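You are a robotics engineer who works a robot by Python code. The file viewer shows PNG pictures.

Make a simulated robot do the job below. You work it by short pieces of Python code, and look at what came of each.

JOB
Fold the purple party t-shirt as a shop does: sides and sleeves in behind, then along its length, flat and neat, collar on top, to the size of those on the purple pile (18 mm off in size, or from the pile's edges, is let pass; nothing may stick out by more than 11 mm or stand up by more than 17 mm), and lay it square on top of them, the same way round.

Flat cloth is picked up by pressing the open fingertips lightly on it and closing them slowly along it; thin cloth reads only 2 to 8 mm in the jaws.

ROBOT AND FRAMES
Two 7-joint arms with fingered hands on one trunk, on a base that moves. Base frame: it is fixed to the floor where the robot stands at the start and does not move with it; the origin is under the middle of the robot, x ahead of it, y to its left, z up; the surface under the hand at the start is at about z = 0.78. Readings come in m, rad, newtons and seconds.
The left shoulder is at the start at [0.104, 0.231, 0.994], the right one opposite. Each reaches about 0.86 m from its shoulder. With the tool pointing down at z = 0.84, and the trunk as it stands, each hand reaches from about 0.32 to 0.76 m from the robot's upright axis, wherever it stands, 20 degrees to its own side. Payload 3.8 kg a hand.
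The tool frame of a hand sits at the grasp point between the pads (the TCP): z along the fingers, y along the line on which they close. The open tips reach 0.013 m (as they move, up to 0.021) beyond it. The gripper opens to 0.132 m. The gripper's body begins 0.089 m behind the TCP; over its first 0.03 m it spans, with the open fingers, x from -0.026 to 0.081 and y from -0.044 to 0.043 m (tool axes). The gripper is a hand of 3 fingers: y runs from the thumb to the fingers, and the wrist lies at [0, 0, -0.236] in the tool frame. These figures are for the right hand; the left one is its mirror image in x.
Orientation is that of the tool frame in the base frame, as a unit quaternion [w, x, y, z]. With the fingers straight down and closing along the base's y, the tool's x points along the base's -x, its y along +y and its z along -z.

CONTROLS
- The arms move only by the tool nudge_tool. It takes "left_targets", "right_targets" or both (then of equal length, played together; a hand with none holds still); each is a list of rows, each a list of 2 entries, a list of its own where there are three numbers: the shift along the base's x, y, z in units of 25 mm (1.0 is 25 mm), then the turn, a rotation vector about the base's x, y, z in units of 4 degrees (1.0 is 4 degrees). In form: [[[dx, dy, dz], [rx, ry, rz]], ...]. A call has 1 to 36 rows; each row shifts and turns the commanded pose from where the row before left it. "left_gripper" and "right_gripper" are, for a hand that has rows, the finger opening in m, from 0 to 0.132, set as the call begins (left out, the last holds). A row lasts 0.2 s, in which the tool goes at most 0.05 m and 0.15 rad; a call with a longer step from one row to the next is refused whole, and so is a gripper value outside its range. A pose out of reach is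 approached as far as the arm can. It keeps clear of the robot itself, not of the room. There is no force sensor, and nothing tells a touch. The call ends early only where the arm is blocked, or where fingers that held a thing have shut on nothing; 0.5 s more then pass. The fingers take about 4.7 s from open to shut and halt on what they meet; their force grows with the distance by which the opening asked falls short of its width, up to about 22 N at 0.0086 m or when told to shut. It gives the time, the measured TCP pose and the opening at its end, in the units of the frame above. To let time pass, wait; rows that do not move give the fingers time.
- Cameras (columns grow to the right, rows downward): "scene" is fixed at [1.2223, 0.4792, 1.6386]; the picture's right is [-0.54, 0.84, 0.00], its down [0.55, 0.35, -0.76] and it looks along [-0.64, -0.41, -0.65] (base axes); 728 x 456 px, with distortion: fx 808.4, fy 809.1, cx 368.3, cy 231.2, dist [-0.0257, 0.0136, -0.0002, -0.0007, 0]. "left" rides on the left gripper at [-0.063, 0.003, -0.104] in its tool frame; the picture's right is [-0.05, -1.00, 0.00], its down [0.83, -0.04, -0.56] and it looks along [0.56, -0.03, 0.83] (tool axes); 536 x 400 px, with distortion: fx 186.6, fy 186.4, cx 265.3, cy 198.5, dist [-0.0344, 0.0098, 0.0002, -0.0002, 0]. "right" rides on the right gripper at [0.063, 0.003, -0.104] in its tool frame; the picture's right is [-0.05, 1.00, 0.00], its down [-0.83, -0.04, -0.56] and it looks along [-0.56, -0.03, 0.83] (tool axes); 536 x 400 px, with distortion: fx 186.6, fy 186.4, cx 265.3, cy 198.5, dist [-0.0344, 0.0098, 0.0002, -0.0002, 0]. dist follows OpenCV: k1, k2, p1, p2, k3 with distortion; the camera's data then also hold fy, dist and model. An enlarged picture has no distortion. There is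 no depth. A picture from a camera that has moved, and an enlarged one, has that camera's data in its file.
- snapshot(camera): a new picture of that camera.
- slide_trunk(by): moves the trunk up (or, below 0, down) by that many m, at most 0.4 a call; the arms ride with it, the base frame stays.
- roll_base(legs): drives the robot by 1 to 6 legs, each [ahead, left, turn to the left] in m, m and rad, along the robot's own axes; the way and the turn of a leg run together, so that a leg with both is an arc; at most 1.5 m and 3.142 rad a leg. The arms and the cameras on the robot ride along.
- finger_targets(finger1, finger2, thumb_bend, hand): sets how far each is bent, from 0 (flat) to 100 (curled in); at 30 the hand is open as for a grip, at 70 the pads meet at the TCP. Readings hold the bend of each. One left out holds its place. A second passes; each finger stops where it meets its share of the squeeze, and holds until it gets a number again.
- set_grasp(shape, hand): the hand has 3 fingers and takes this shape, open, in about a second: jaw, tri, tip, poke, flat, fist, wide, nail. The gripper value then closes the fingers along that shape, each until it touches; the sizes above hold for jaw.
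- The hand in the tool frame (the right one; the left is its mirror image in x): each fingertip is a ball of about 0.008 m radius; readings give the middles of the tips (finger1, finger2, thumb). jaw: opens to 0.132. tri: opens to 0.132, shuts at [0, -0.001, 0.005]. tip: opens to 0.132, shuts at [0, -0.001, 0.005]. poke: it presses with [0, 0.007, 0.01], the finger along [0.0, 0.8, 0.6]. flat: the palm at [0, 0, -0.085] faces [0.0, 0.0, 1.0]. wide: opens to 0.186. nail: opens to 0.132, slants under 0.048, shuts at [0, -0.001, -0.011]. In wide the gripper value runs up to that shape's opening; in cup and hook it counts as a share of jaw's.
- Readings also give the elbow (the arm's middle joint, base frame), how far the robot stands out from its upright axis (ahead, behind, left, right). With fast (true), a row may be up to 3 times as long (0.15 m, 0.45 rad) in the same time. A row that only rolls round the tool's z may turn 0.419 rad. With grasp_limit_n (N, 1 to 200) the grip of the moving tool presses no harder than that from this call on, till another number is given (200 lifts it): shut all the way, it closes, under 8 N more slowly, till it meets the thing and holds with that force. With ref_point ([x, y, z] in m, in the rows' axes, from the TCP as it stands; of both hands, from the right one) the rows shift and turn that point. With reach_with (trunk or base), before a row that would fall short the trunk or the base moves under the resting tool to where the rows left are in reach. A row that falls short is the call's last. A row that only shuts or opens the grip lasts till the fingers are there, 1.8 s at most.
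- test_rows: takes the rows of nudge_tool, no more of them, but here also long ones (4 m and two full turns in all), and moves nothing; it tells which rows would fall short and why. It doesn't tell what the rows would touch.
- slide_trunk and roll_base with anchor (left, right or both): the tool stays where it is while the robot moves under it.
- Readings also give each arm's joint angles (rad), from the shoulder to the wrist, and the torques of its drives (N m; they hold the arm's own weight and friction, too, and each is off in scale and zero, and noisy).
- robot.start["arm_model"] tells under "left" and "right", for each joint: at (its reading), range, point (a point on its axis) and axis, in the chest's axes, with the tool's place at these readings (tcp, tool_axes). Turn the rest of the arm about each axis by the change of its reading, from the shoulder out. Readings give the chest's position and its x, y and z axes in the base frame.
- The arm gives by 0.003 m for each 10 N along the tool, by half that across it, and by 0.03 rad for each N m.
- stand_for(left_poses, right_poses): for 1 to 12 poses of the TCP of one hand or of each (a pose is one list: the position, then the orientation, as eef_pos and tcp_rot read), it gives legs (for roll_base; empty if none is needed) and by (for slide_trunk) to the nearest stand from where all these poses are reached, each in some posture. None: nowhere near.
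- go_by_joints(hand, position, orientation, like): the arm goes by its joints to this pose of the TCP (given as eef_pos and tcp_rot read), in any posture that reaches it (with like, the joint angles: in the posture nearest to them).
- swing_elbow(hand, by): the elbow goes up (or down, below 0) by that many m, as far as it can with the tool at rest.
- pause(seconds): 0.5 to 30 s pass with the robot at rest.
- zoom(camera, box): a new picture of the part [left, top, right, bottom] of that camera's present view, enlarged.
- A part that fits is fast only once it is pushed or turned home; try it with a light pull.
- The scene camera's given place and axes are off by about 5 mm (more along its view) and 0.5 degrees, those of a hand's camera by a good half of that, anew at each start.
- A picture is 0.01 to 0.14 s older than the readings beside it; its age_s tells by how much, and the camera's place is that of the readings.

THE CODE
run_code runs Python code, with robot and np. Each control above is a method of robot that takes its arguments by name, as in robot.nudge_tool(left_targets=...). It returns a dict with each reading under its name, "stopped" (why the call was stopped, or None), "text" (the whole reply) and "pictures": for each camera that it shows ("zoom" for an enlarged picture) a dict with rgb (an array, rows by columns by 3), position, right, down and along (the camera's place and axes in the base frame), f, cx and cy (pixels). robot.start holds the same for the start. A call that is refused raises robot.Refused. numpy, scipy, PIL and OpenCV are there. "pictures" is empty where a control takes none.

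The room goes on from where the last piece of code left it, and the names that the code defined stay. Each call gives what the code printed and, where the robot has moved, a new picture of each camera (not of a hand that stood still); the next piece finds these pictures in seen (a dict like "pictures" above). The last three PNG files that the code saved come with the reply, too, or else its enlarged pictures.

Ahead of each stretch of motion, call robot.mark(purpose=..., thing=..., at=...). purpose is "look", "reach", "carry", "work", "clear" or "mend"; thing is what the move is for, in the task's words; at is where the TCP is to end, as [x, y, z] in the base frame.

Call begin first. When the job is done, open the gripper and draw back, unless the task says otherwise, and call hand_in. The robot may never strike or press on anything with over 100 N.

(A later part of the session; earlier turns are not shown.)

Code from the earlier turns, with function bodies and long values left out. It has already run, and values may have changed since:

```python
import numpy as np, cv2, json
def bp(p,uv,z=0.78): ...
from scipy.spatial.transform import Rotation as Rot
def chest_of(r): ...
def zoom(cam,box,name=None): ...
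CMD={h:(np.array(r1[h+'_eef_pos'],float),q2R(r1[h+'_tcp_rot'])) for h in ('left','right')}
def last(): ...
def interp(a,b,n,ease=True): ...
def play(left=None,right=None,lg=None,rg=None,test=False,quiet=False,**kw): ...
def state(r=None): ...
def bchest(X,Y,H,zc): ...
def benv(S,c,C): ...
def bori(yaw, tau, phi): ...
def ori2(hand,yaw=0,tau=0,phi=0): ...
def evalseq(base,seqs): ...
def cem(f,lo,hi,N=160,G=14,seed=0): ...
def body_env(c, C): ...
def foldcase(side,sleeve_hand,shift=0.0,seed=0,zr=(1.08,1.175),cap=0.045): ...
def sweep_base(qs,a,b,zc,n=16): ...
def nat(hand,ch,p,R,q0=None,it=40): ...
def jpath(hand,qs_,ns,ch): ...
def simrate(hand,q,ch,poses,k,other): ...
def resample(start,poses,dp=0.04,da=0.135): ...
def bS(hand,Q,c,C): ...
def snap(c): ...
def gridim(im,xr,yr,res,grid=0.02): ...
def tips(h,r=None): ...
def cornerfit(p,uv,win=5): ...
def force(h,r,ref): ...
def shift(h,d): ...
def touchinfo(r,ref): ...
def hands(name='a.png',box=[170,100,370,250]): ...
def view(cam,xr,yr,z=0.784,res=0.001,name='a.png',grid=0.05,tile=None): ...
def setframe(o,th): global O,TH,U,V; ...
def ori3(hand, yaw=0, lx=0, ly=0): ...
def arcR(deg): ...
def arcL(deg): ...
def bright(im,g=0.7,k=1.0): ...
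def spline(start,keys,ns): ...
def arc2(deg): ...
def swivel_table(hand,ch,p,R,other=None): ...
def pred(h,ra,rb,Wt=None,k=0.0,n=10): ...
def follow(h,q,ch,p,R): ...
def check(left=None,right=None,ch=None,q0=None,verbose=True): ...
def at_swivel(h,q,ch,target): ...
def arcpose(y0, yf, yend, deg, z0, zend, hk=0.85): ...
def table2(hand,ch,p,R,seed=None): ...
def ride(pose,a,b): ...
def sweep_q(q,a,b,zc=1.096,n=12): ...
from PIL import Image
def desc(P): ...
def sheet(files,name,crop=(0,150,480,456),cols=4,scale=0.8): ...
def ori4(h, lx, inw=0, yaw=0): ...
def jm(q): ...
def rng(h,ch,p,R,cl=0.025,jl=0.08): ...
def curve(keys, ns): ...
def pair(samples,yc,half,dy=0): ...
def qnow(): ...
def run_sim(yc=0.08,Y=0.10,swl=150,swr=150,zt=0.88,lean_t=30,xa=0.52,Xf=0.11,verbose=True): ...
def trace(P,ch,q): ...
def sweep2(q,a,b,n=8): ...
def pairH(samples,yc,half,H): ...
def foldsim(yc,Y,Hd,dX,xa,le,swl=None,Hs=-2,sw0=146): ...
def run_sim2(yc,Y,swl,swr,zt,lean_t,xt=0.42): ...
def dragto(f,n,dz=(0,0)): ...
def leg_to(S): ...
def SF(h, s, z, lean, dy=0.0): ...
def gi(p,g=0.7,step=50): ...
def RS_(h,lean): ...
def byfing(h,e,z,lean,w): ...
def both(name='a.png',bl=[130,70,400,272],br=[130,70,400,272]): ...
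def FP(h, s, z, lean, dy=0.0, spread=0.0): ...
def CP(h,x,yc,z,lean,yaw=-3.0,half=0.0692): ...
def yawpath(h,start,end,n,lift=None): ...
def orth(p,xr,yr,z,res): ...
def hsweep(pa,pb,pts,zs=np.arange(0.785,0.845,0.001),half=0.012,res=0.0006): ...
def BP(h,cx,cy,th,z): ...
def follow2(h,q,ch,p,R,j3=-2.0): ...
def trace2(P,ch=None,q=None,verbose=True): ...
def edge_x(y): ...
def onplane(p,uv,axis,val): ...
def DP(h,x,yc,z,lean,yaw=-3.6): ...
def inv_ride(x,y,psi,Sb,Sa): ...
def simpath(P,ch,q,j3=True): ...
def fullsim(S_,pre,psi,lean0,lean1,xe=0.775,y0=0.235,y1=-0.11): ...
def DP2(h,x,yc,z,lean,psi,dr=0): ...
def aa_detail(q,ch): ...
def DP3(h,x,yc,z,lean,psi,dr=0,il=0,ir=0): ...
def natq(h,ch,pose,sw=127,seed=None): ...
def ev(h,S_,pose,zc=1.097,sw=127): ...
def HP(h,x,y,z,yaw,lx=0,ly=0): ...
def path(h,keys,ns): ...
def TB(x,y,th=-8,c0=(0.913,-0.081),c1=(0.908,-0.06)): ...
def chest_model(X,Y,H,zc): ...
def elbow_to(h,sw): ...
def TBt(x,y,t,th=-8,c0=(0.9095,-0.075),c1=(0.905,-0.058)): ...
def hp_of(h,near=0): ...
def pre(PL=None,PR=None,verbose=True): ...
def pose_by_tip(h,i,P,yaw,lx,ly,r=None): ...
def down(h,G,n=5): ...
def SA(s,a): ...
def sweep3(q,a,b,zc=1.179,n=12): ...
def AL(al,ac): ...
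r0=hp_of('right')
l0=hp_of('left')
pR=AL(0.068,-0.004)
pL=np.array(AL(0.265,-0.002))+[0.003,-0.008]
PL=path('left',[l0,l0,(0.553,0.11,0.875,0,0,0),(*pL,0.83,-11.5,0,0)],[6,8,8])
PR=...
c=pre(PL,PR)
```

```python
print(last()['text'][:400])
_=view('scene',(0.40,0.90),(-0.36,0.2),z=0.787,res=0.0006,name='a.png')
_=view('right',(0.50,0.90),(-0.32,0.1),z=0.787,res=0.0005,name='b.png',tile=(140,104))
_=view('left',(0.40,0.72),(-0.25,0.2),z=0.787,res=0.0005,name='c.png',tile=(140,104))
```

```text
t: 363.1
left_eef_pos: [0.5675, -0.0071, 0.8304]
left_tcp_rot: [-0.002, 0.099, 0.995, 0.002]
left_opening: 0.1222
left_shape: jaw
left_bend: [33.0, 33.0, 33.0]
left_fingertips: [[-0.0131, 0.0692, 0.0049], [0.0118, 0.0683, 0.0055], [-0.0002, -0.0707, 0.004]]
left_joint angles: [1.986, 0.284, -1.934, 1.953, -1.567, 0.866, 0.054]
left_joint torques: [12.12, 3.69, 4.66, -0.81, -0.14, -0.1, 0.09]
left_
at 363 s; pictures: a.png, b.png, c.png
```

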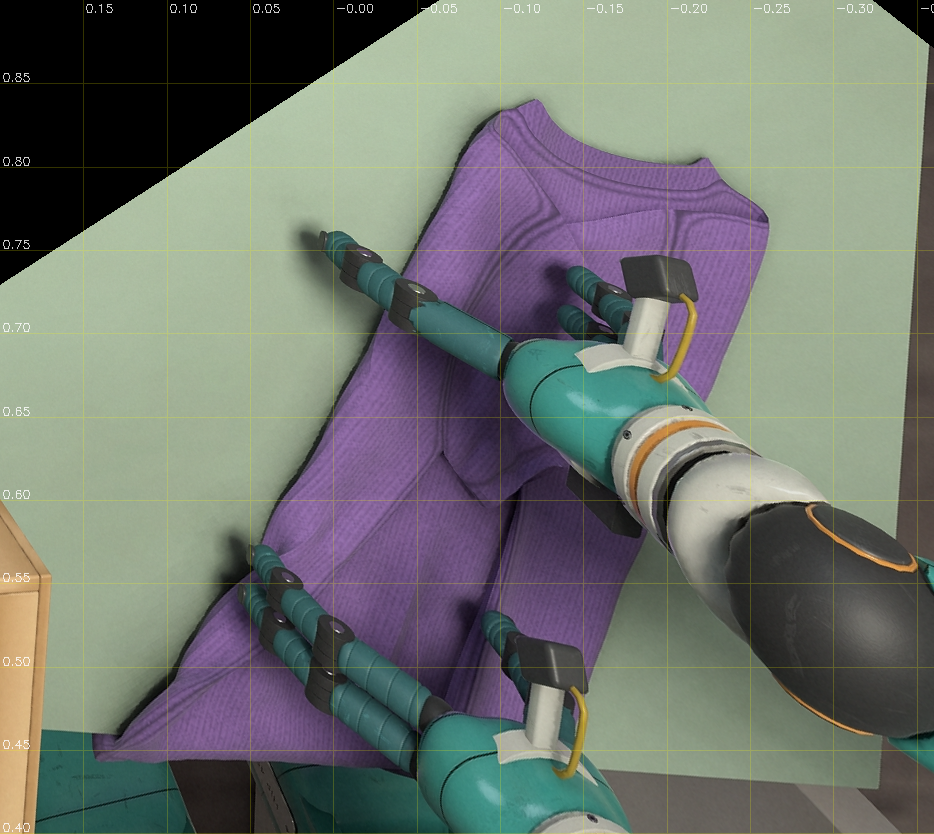

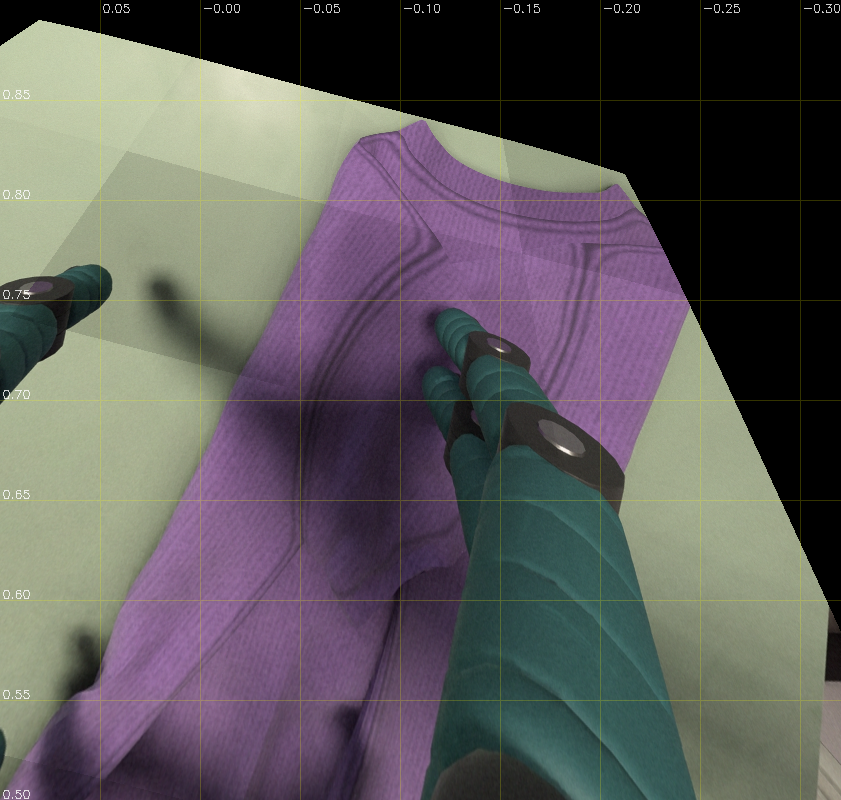

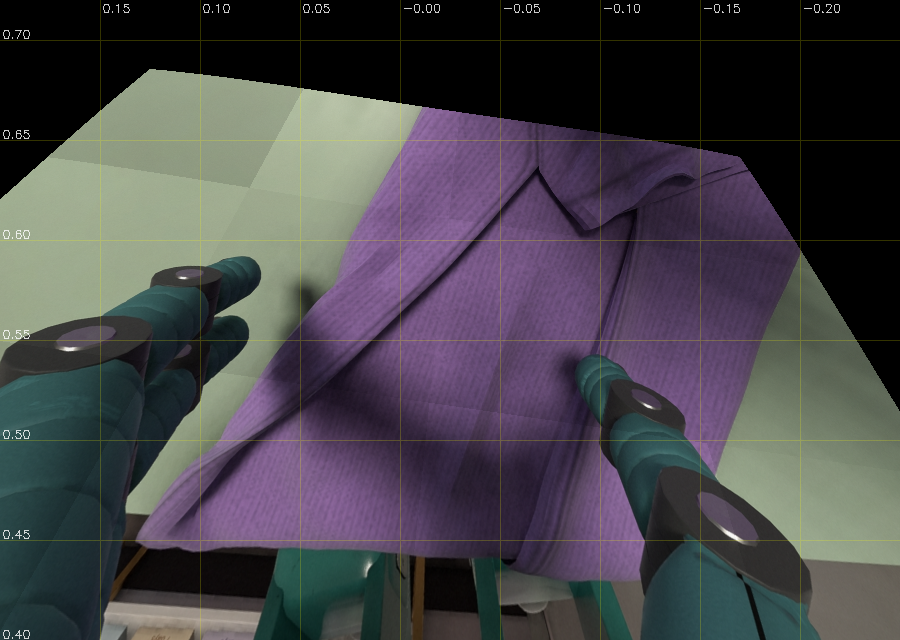

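```python
r0=hp_of('right'); l0=hp_of('left')
A_L=(0.53,-0.05); A_R=(0.759,-0.138)
PL=path('left',[l0,(0.54,-0.04,0.825,-18,0,0),(*A_L,0.803,-20.5,0,0)],[4,4]); PR=path('right',[r0,(0.758,-0.118,0.827,-18,0,0),(*A_R,0.804,-20.5,0,0)],[4,4])
c=pre(PL,PR)
def dragpath(h,A,B,z,y0,y1,n=12):
    out=[]
    for i in range(1,n+1):
        t=i/n; s=lambda u:(lambda v:3*v*v-2*v**3)(np.clip(u,0,1))
        ty=0.5*s(t/0.8)+0.5*np.clip(t/0.8,0,1); tx=0.35*ty+0.65*s((t-0.3)/0.7)
        out.append(HP(h,A[0]+(B[0]-A[0])*tx,A[1]+(B[1]-A[1])*ty,z,y0+(y1-y0)*ty))
    return out
DL=dragpath('left',A_L,(0.586,0.034),0.797,-20.5,-4,14); DR=dragpath('right',A_R,(0.835,0.008),0.797,-20.5,-4,14)
print([round(float(np.linalg.norm(a[0]-b[0])),3) for a,b in zip(DL,DR)])
print(simpath({'left':DL,'right':DR},chest_of(last()),c['q'],False)[1])
```

```text
step [0.026 0.036] every row is in reach 
  {'L': (0.082, 'table16@7'), 'R': (0.06, 'door0@0'), 'body': 0.036, 'aa': 0.071, 'em': {'left': 0, 'right': 0}, 'j7': 0.05} [125, 134] 
  {'L': (0.082, 'table16@7'), 'R': (0.059, 'door0@4'), 'body': 0.036, 'aa': 0.071, 'em': {'left': 0, 'right': 0}, 'j7': 0.07} [125, 125] 
  [ 1.97  0.11 -1.93  1.91 -1.64  0.86  0.06] [ 1.83  0.92 -2.19  1.78 -1.43  0.74  0.05]
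[0.244, 0.243, 0.242, 0.241, 0.24, 0.24, 0.241, 0.242, 0.244, 0.246, 0.247, 0.249, 0.25, 0.25]
{'L': (0.067, 'lidhandle5@12'), 'R': (0.059, 'door0@10'), 'body': 0.037, 'aa': 0.107, 'em': {'left': 0, 'right': 0}, 'j7': 0.45}
at 363 s; pictures: scene
```

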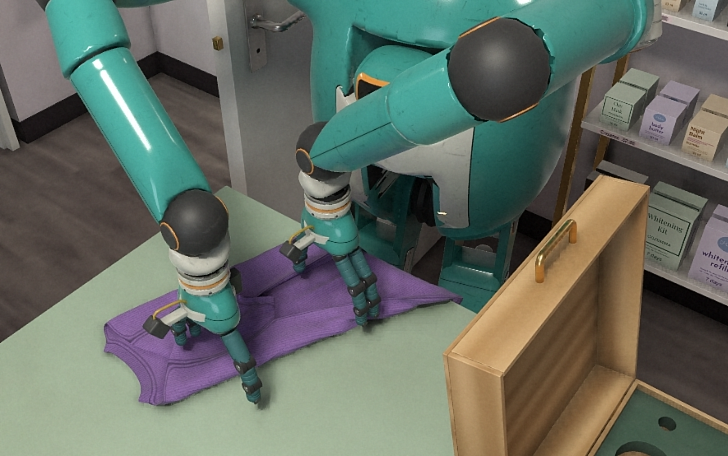

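```python
robot.mark(purpose='mend',thing='purple party t-shirt',at=[A_R[0],A_R[1],0.797])
ref=play(PL,PR,lg=0.132,quiet=True)
r=play([HP('left',*A_L,0.799,-20.5),HP('left',*A_L,0.796,-20.5)],[HP('right',*A_R,0.7995,-20.5),HP('right',*A_R,0.7965,-20.5)],quiet=True); touchinfo(r,ref); print(tips('left').round(3),tips('right').round(3))
```

```text
left z 0.7973 err [ 0.3 -0.2  1.3] F [0.  0.1 3.8] tips z [5.  4.9 4.7] open 0.1317
   right z 0.7987 err [ 0.5 -0.7  2.2] F [ 0.2 -0.6  2.3] tips z [4.9 5.4 3.9] open 0.1216
[[ 0.567  0.016  0.792]
 [ 0.545  0.023  0.792]
 [ 0.505 -0.12   0.793]] [[ 0.748 -0.208  0.794]
 [ 0.724 -0.2    0.793]
 [ 0.784 -0.073  0.795]]
at 366 s; pictures: scene, right, left
```

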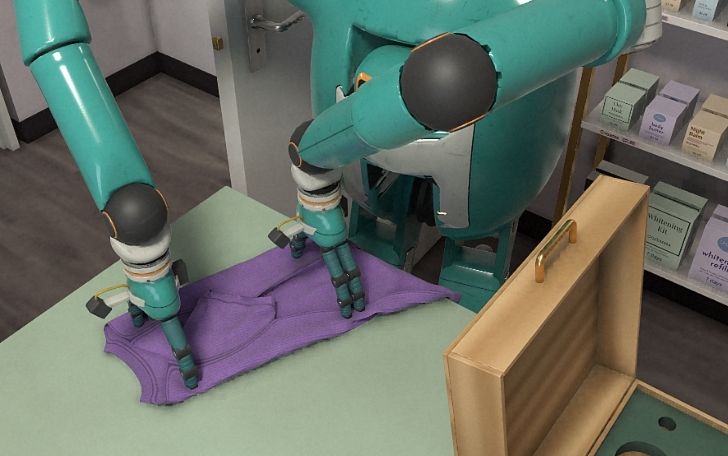

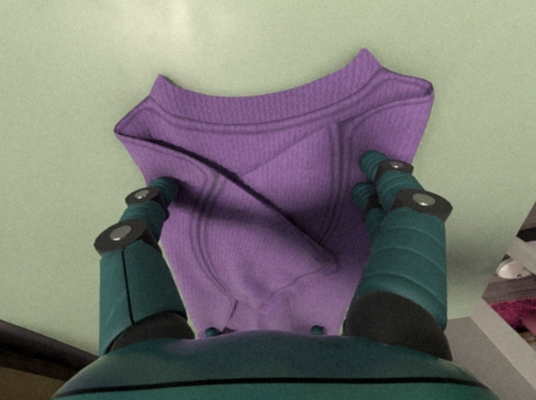

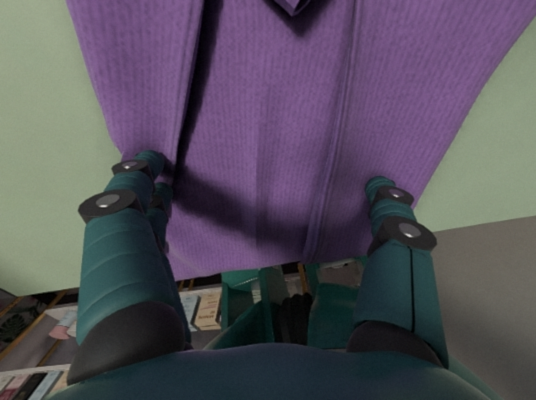

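```python
B_L=np.array([0.586,0.034]); B_R=np.array([0.834,0.008]); A1=np.array(A_L); A2=np.array(A_R)
h0=np.arctan2(*(A2-A1)[::-1]); h1=np.arctan2(*(B_R-B_L)[::-1]); L0=np.linalg.norm(A2-A1); L1=np.linalg.norm(B_R-B_L)
DL=[];DR=[]; n=16; sm=lambda u:(lambda v:3*v*v-2*v**3)(np.clip(u,0,1))
for i in range(1,n+1):
    t=i/n; ty=0.5*sm(t/0.85)+0.5*np.clip(t/0.85,0,1); tx=0.4*ty+0.6*sm((t-0.3)/0.7)
    pl=np.array([A1[0]+(B_L[0]-A1[0])*tx,A1[1]+(B_L[1]-A1[1])*ty]); hh=h0+(h1-h0)*ty; prr=pl+(L0+(L1-L0)*t)*np.array([np.cos(hh),np.sin(hh)])
    DL.append(HP('left',*pl,0.796,-20.5+16.5*ty,0,0.3)); DR.append(HP('right',*prr,0.796,-20.5+16.5*ty,0,-1))
c=pre(DL,DR); assert c['ok'] and c['clr']>0.012
robot.mark(purpose='mend',thing='purple party t-shirt',at=[0.834,0.008,0.796])
r=play(DL,DR,quiet=True); touchinfo(r,ref); state()
_=view('scene',(0.36,0.92),(-0.2,0.2),z=0.787,res=0.0006,name='a.png')
_=view('left',(0.36,0.72),(-0.15,0.22),z=0.785,res=0.0005,name='c.png',tile=(140,104))
```

```text
step [0.015 0.026] every row is in reach 
  {'L': (0.064, 'lidhandle6@14'), 'R': (0.059, 'door0@10'), 'body': 0.038, 'aa': 0.112, 'em': {'left': 0, 'right': 0}, 'j7': 0.44} [128, 126] 
  {'L': (0.051, 'lidhandle6@13'), 'R': (0.059, 'door0@0'), 'body': 0.038, 'aa': 0.112, 'em': {'left': 0, 'right': 0}, 'j7': 0.41} [124, 117] 
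  [ 1.91  0.35 -2.03  1.94 -1.66  0.81  0.13] [ 1.71  0.48 -1.96  1.13 -1.21  1.   -0.44]
   left z 0.7974 err [ 0.1 -0.5  1.4] F [-0.9 -0.8  0.2] tips z [5.5 4.9 4.7] open 0.1306
   right z 0.7996 err [0.3 0.3 3.6] F [-1.4  0.4 -1.2] tips z [5.6 4.5 5.8] open 0.1229
left sw 128 (0.066, 'lidhandle6') body 0.094 err mm [ 0.1 -0.5  1.4] deg [-0.1  0.2 -0.2]
right sw 125 (0.059, 'door0') body 0.129 err mm [0.3 0.3 3.6] deg [ 0.5 -0.2 -0. ]
arm-arm 0.116
at 370 s; pictures: scene, right, left, a.png, c.png
```

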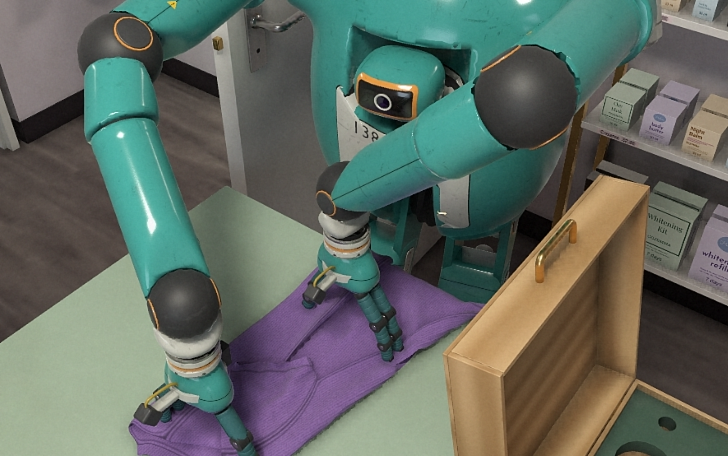

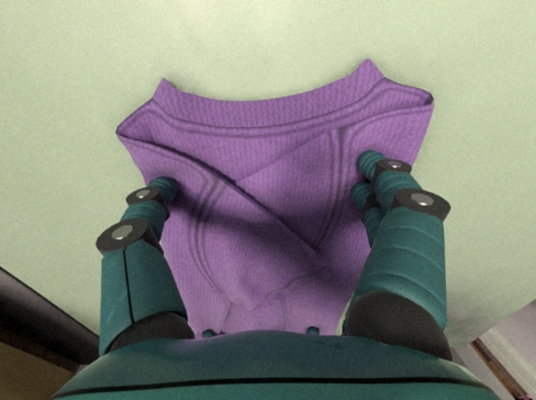

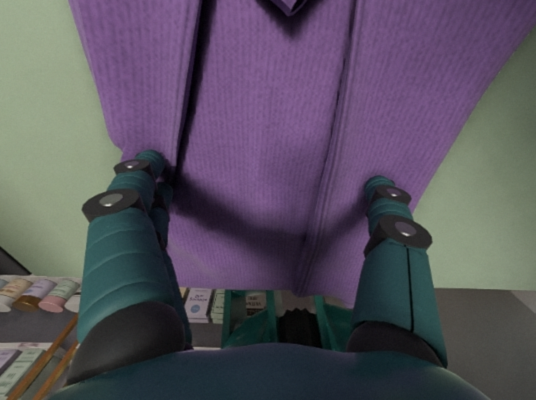

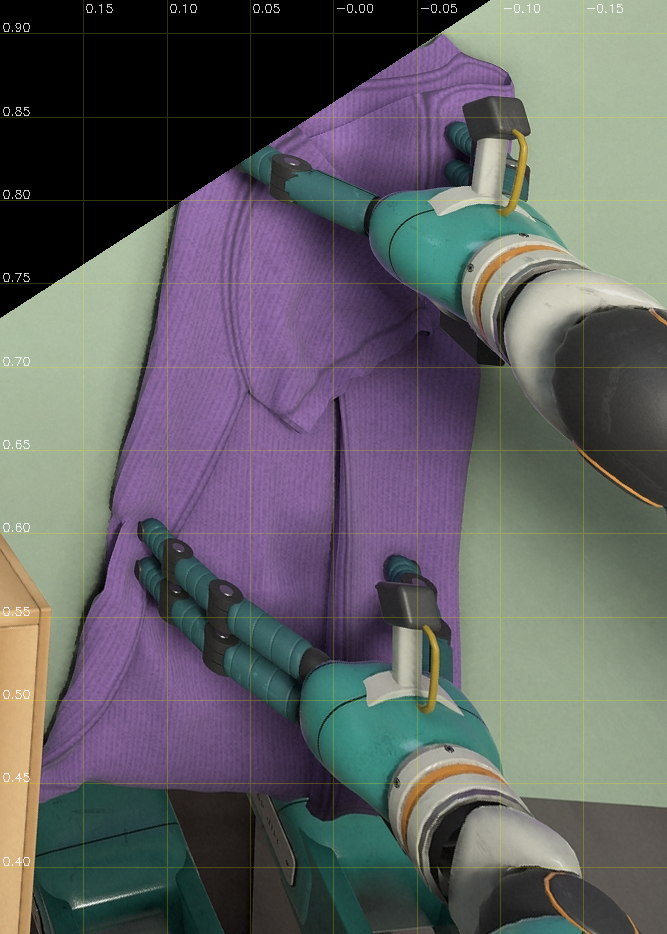

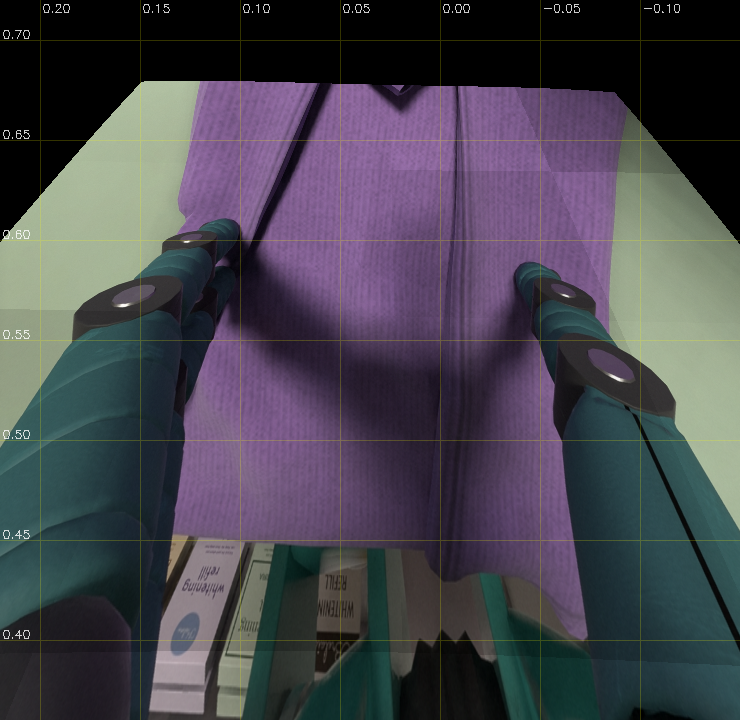

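```python
l0=hp_of('left')
PL=path('left',[l0,(0.587,0.036,0.825,-5,0,0),(0.605,0.075,0.845,-16,0,0),(0.62,0.095,0.838,-24,0,0)],[3,7,8])
c=pre(PL,None); assert c['ok'] and c['clr']>0.012
robot.mark(purpose='mend',thing='right side flap of the purple party t-shirt',at=[0.62,0.095,0.797])
r=play(PL,None,lg=0.032); state()
ZL=zoom('left',[175,70,375,220]); ZS=zoom('scene',[310,310,470,410])
Image.fromarray(cv2.resize(gi(ZL,0.8),(1072,800))).save('a.png'); Image.fromarray(gi(ZS,0.85)).save('b.png')
_=view('scene',(0.36,0.92),(-0.2,0.2),z=0.787,res=0.0006,name='c.png')
```

```text
step [0.012 0.034] every row is in reach 
  {'L': (0.051, 'lidhandle8@17'), 'R': (0.059, 'door0@0'), 'body': 0.092, 'aa': 0.098, 'em': {'left': 0, 'right': 0}, 'j7': 0.43} [129, 125] 
  {'L': (0.043, 'lidhandle8@17'), 'R': (0.059, 'door0@0'), 'body': 0.092, 'aa': 0.098, 'em': {'left': 0, 'right': 0}, 'j7': 0.43} [126, 125] 
  [ 1.96  0.58 -2.04  1.99 -1.55  0.82 -0.46] [ 1.71  0.49 -1.94  1.14 -1.22  1.   -0.43]
stopped None t 374.4
left [0.6205, 0.0954, 0.8381] [-0.001, 0.209, 0.978, 0.0] open 0.0328 bend [61.0, 60.0, 59.0] elbow [0.582, 0.3131, 1.276]
   q [1.96, 0.581, -2.033, 1.991, -1.545, 0.826, -0.466] tau [13.12, 3.18, 4.51, -1.65, -0.04, 0.02, 0.0]
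right [0.835, 0.0081, 0.7992] [0.004, 0.999, -0.036, 0.002] open 0.1216 bend [33.0, 33.0, 33.0] elbow [0.686, -0.1989, 1.1889]
   q [1.712, 0.49, -1.944, 1.143, -1.222, 0.998, -0.435] tau [16.78, 5.24, 3.58, -1.4, -0.21, 0.14, 0.04]
robot x, y, heading [0.2889, -0.0094, 0.184]; stands out [0.62, 0.28, 0.34, 0.34]; chest position [0.2793, -0.0106, 1.1789]; chest axes [[0.9726, 0.1772, -0.1507], [-0.1793, 0.9838, -0.0001], [0.1483, 0.0271, 0.9886]]; trunk travel left (down, up) [-0.476, 0.006]; 
left sw 129 (0.051, 'lidhandle8') body 0.136 err mm [0.5 0.4 0.1] deg [ 0.   0.1 -0.1]
right sw 125 (0.059, 'door0') body 0.128 err mm [1.  0.1 3.2] deg [ 0.5 -0.2 -0.1]
arm-arm 0.097
at 374 s; pictures: scene, left, a.png, b.png, c.png
```

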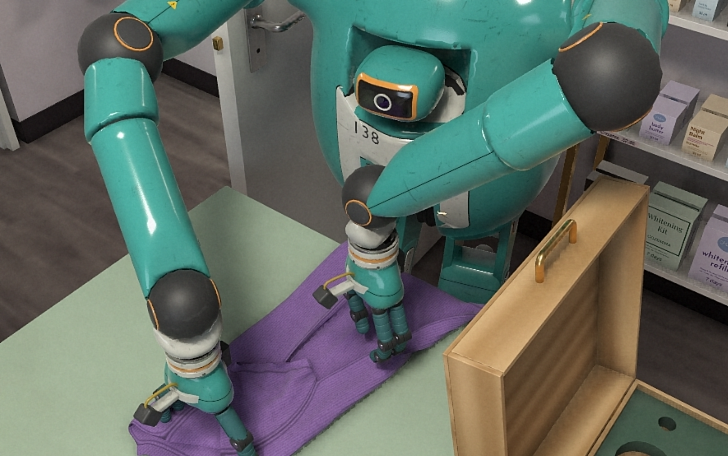

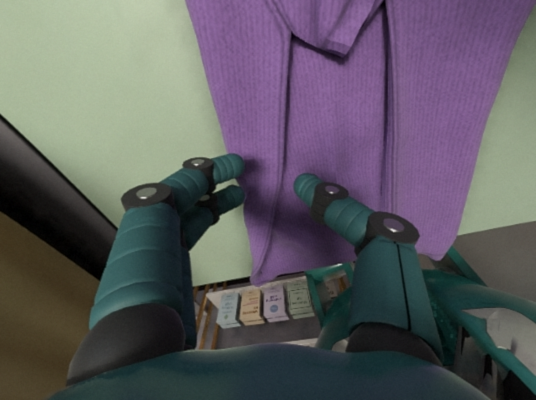

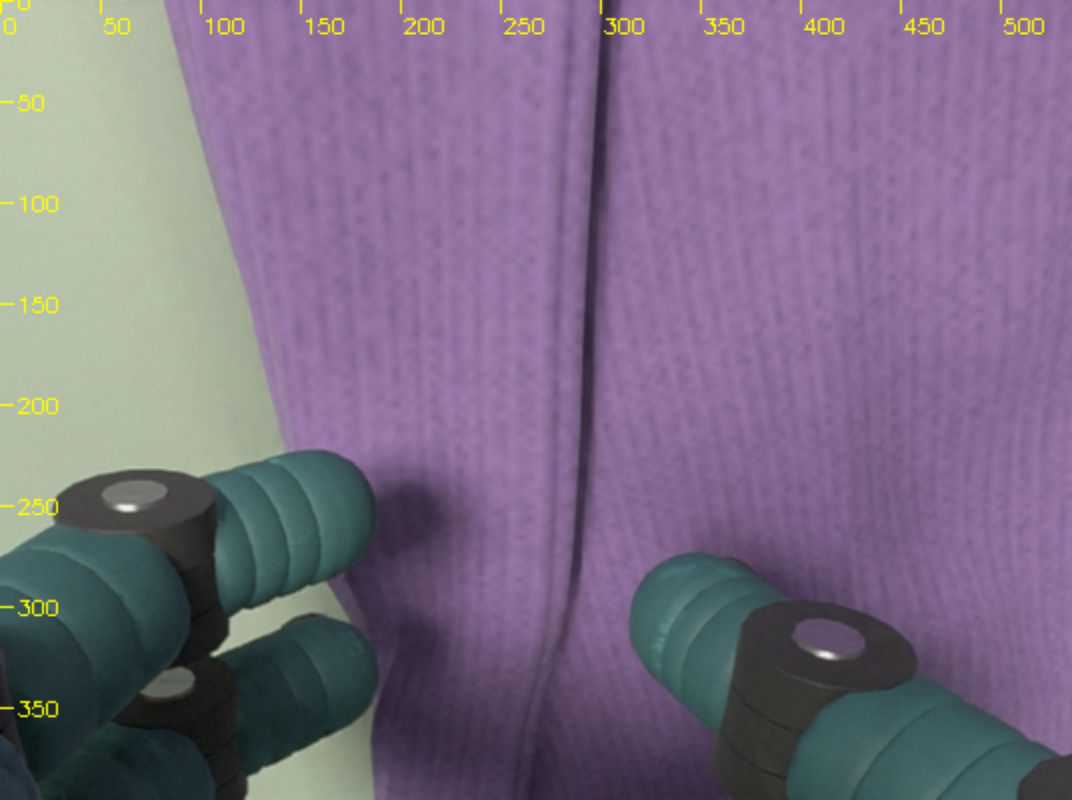

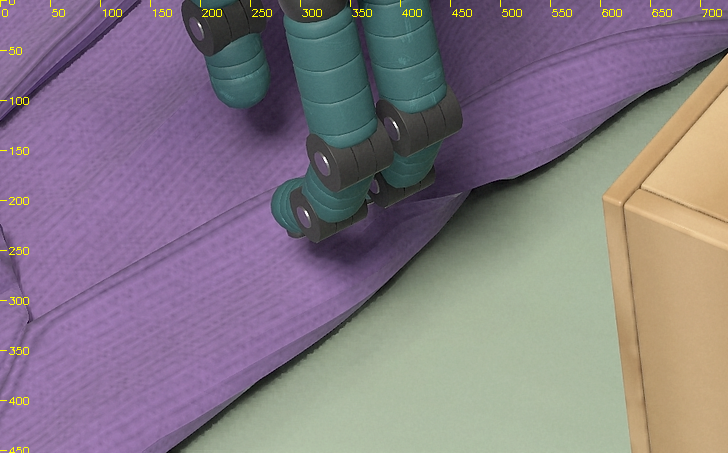

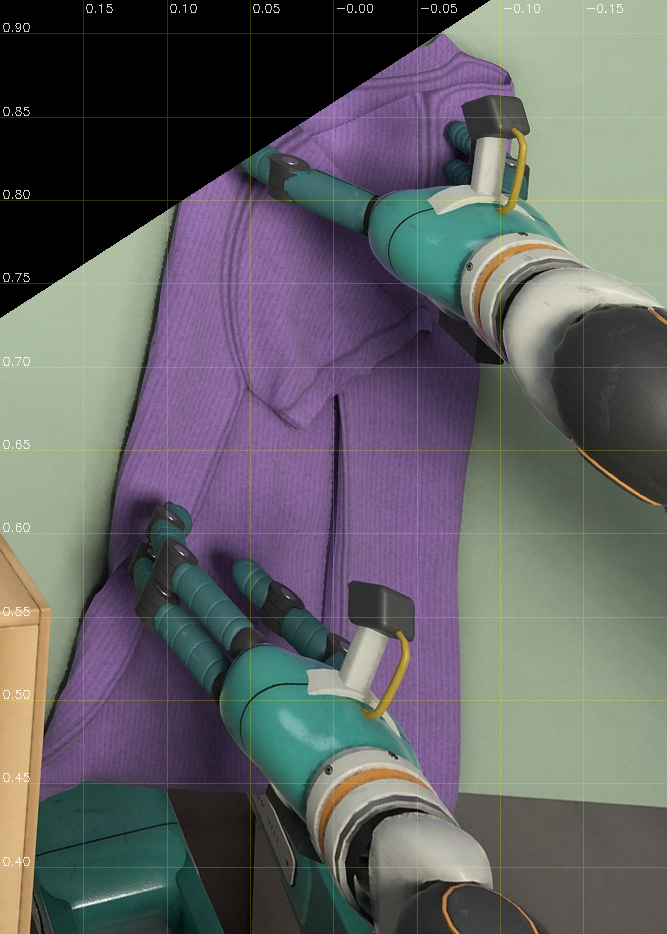

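```python
S_=bp(ZL,[(298,20),(295,100),(290,200),(286,280)],0.788); print(S_.round(4)); print('crease',bp(ZL,[(86,20),(106,100),(135,200)],0.788).round(4)); print(tips('left').round(4))
d=S_[0]-S_[-1]; d/=np.linalg.norm(d); yw=np.degrees(np.arctan2(d[1],d[0])); nn=np.array([-d[1],d[0],0]); print(yw)
sp=S_[-1]+d*(0.628-S_[-1][0])/d[0]; P=sp-nn*0.015; P[2]=0.7925
G=pose_by_tip('left',2,P,yw,0,0.5); print(G[0].round(4),(G[0]+G[1].apply(np.array(last()['left_fingertips']))).round(4).tolist())
PL=down('left',G); c=pre(PL,None); assert c['ok'] and c['clr']>0.012
ref=last(); r=play(PL,None,quiet=True); print(tips('left').round(4),force('left',r,ref).round(1))
Z1=zoom('left',[195,105,335,210]); Image.fromarray(cv2.resize(gi(Z1,0.7),(804,600))).save('a.png'); zoom('scene',[335,330,431,390],'b.png')
```

```text
[[0.6734 0.0591 0.788 ]
 [0.6554 0.0657 0.788 ]
 [0.6282 0.0761 0.788 ]
 [0.6014 0.0863 0.788 ]]
crease [[0.6939 0.1118 0.788 ]
 [0.6751 0.1166 0.788 ]
 [0.6462 0.1227 0.788 ]]
[[0.6417 0.113  0.8331]
 [0.6189 0.122  0.832 ]
 [0.6107 0.0727 0.8339]]
-20.638317785677888
[0.6311 0.0854 0.7969] [[0.6513, 0.1042, 0.7921], [0.6279, 0.1118, 0.791], [0.6227, 0.0622, 0.7925]]
step [0.013 0.024] every row is in reach 
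  {'L': (0.036, 'lidhandle7@5'), 'R': (0.059, 'door0@0'), 'body': 0.128, 'aa': 0.084, 'em': {'left': 0, 'right': 0}, 'j7': 0.43} [129, 125] 
  {'L': (0.02, 'lidhandle7@5'), 'R': (0.059, 'door0@0'), 'body': 0.128, 'aa': 0.084, 'em': {'left': 0, 'right': 0}, 'j7': 0.43} [124, 125] 
  [ 1.88  0.49 -2.06  1.88 -1.59  0.8  -0.4 ] [ 1.71  0.49 -1.94  1.14 -1.22  1.   -0.44]
[[0.6519 0.1044 0.7934]
 [0.6287 0.1125 0.7927]
 [0.6232 0.0624 0.7938]] [0.2 0.8 1.7]
at 376 s; pictures: scene, left, a.png, b.png
```

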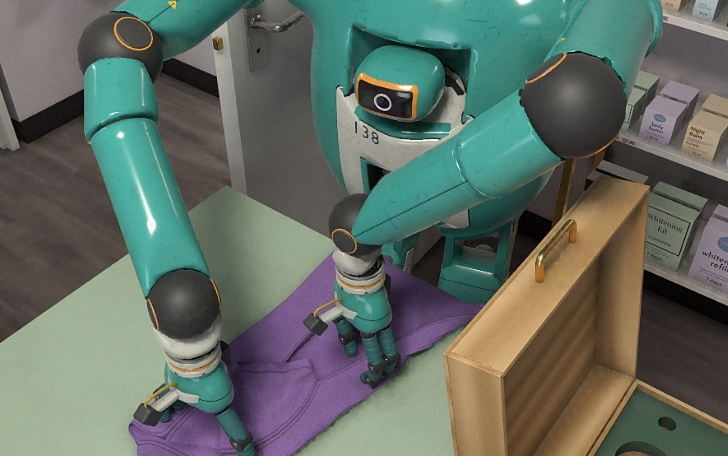

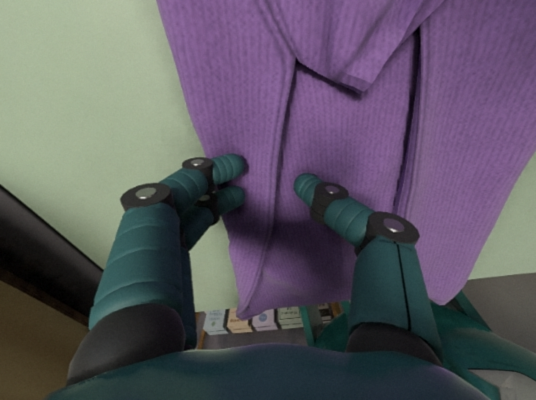

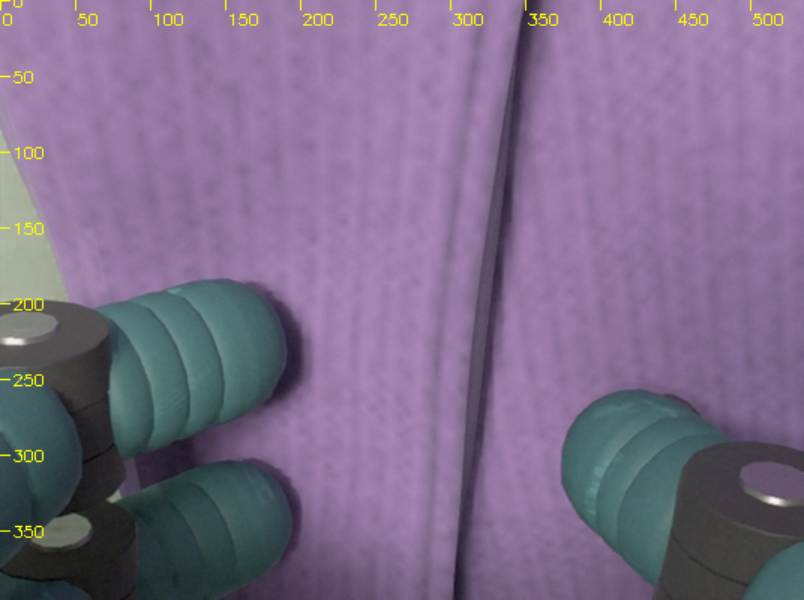

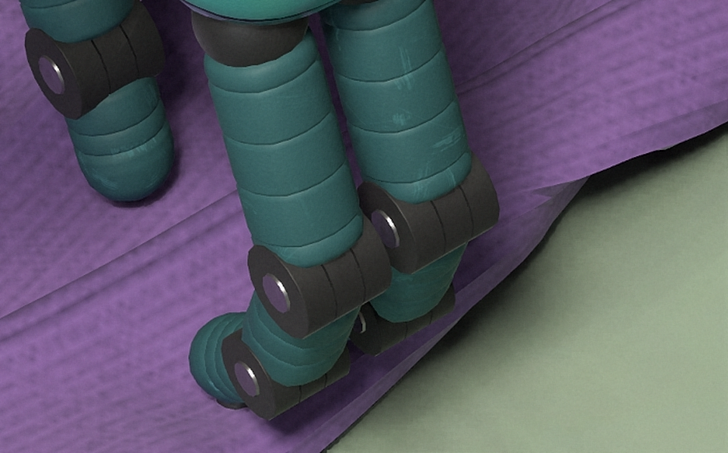

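```python
pl,Rl=CMD['left']; R2=Rot.from_rotvec(np.radians(1.5)*d)*Rl; p2=pl+[0,0,-0.0007]
dl=R2.apply([0,1,0])*0.0145; dl[2]=0.0008
r=play([(p2+dl*a,R2) for a in [0.1,0.3,0.5,0.7,0.9,1,1,1]],None,lg=0.0,grasp_limit_n=12,quiet=True); print(r['stopped'],r['left_opening'],r['left_bend'],tips('left').round(4))
Z1=zoom('left',[175,85,375,235]); Image.fromarray(cv2.resize(gi(Z1,0.7),(804,600))).save('a.png'); zoom('scene',[335,330,431,390],'b.png')
```

```text
None 0.0 [71.0, 71.0, 70.0] [[0.6508 0.0996 0.7931]
 [0.6271 0.108  0.7928]
 [0.6335 0.0888 0.7931]]
at 378 s; pictures: scene, left, a.png, b.png
```

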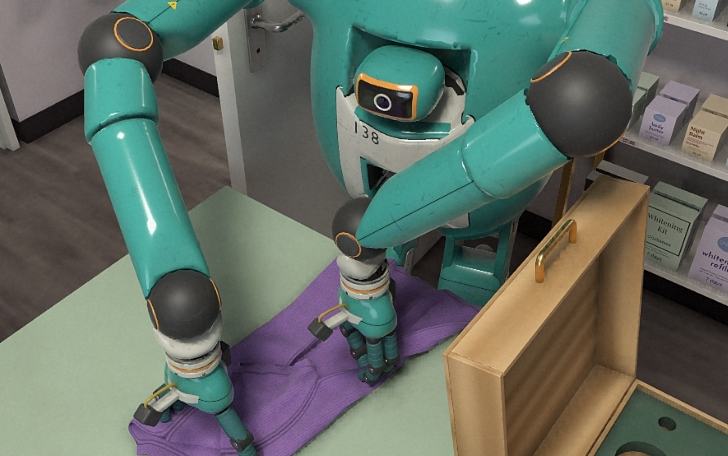

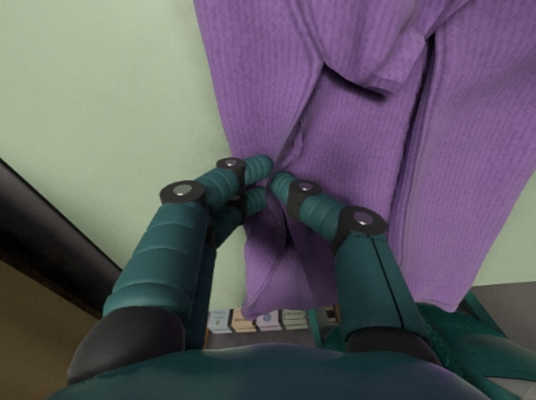

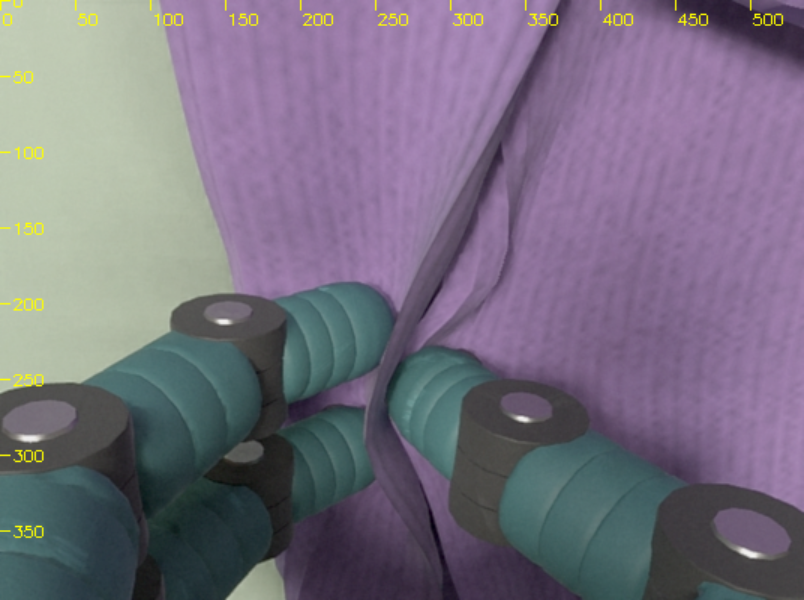

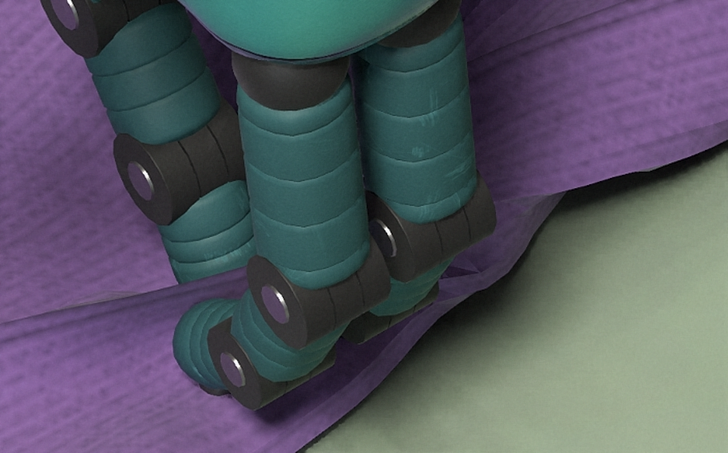

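```python
l0=hp_of('left'); print(np.round(l0,4))
PL=path('left',[l0,(l0[0]-0.001,l0[1]-0.01,0.817,-18,0,0)],[3])
r=play(PL,None,quiet=True); print(r['stopped'])
Z1=zoom('left',[175,85,375,235]); Image.fromarray(cv2.resize(gi(Z1,0.7),(804,600))).save('a.png'); zoom('scene',[290,310,450,410],'b.png')
```

```text
[  0.6362   0.0989   0.797  -20.636    0.5287   1.9037]
None
at 380 s; pictures: scene, left, a.png, b.png
```

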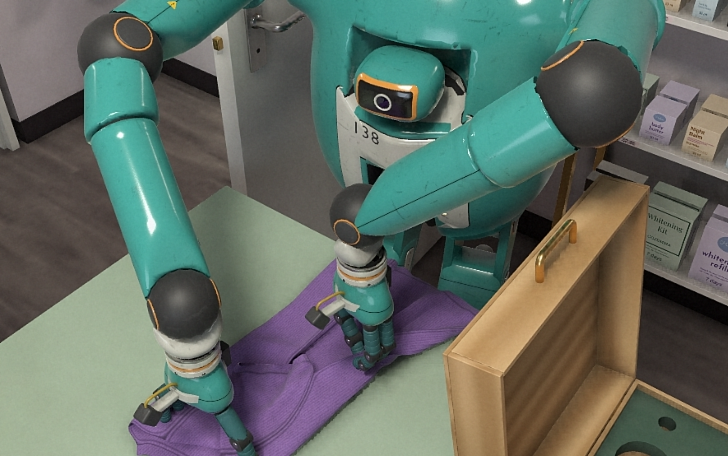

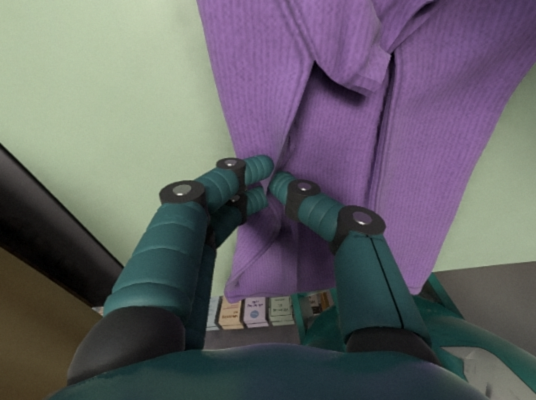

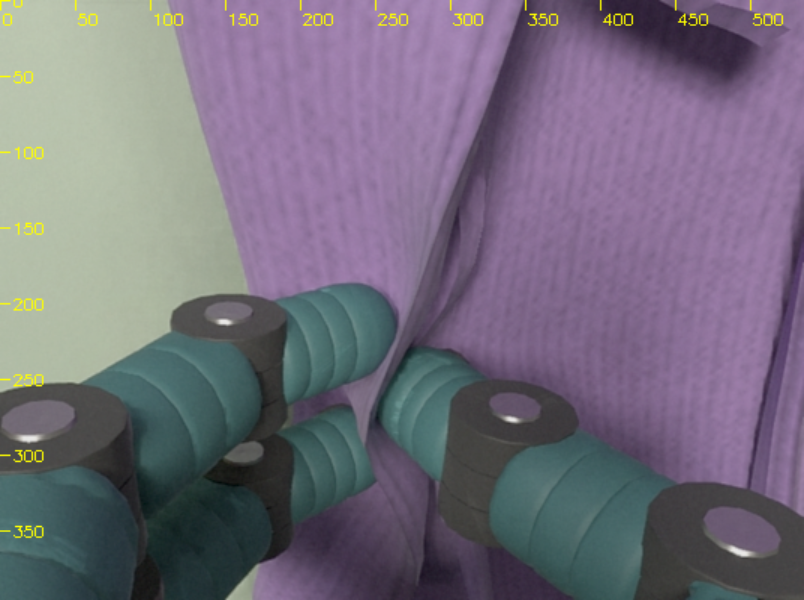

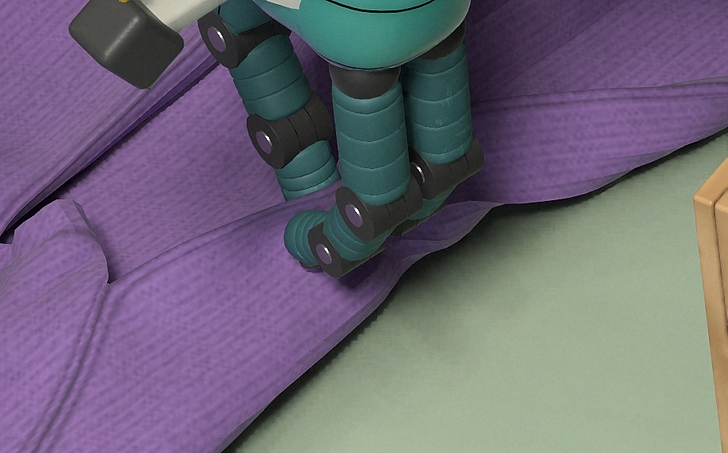

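```python
_=view('scene',(0.36,0.92),(-0.2,0.2),z=0.787,res=0.0006,name='c.png')
Z1=zoom('left',[245,120,335,187]); Image.fromarray(cv2.resize(gi(Z1,0.6),(1072,800))).save('a.png')
Z2=zoom('left',[220,195,340,285]); Image.fromarray(gi(Z2,0.55)).save('b.png')
```

```text
at 380 s; pictures: c.png, a.png, b.png
```

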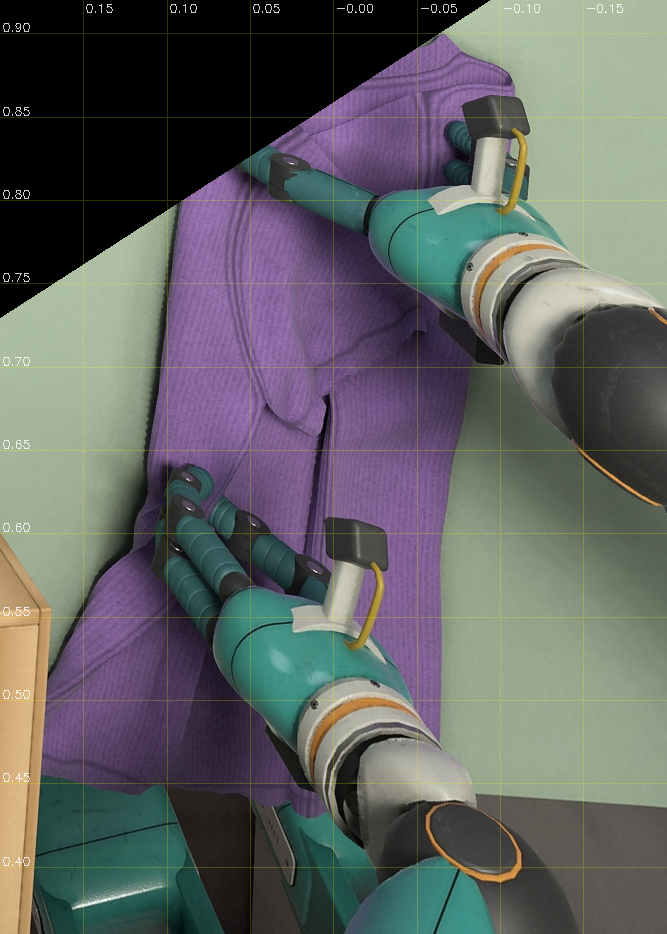

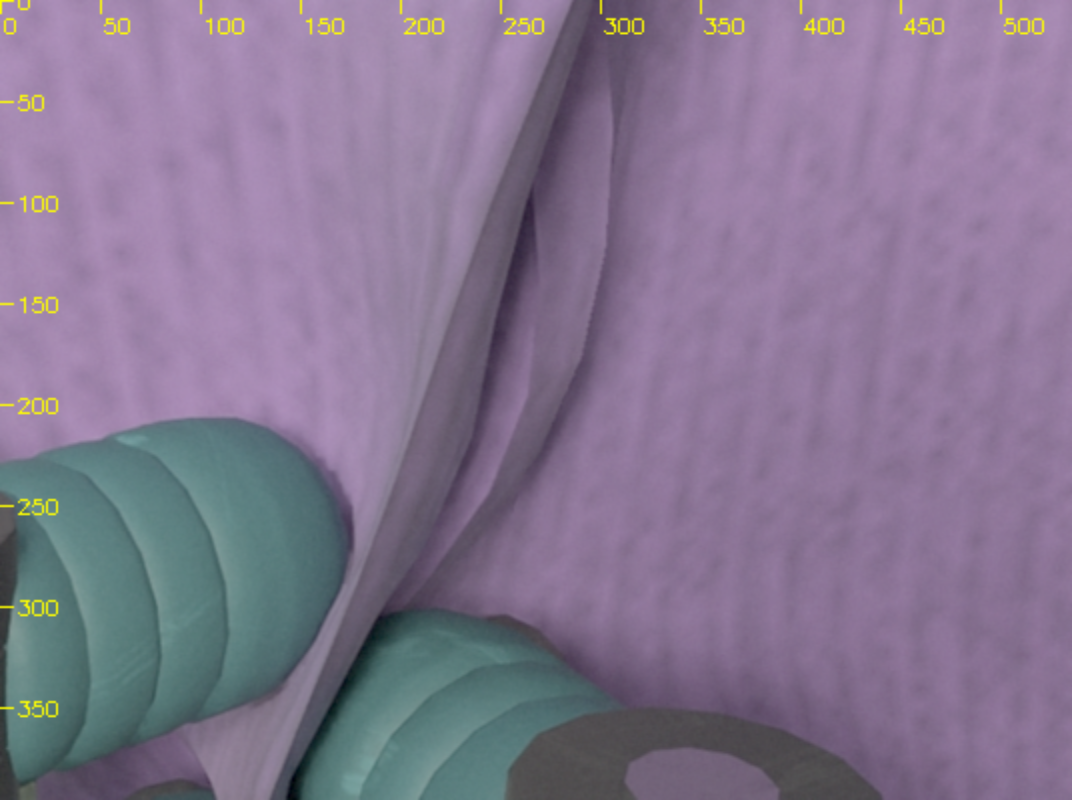

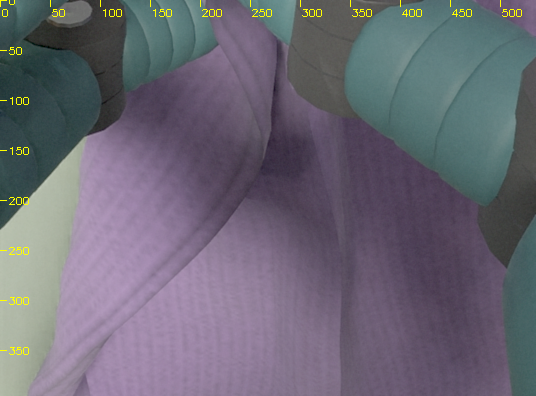

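```python
pe=p2+dl
r=play(interp(CMD['left'],(pe+[0,0,0.006],R2),2)+[(pe+[0,0,-0.0005],R2)],None,quiet=True)
ax=-R2.apply([0,1,0]); ax[2]=0; 
r=play([(pe+ax*0.019*a+[0,0,-0.0005-0.0012*a],R2) for a in [0.08,0.22,0.37,0.52,0.67,0.82,0.95,1,1]],None,lg=0.04,quiet=True); print(r['stopped'],r['left_opening'],tips('left').round(4))
Z1=zoom('left',[175,85,375,235]); Image.fromarray(cv2.resize(gi(Z1,0.7),(804,600))).save('a.png')
_=view('scene',(0.36,0.92),(-0.2,0.2),z=0.787,res=0.0006,name='c.png')
```

```text
None 0.0267 [[0.6474 0.0967 0.7933]
 [0.6252 0.1057 0.7935]
 [0.6236 0.0638 0.7926]]
at 383 s; pictures: scene, left, a.png, c.png
```

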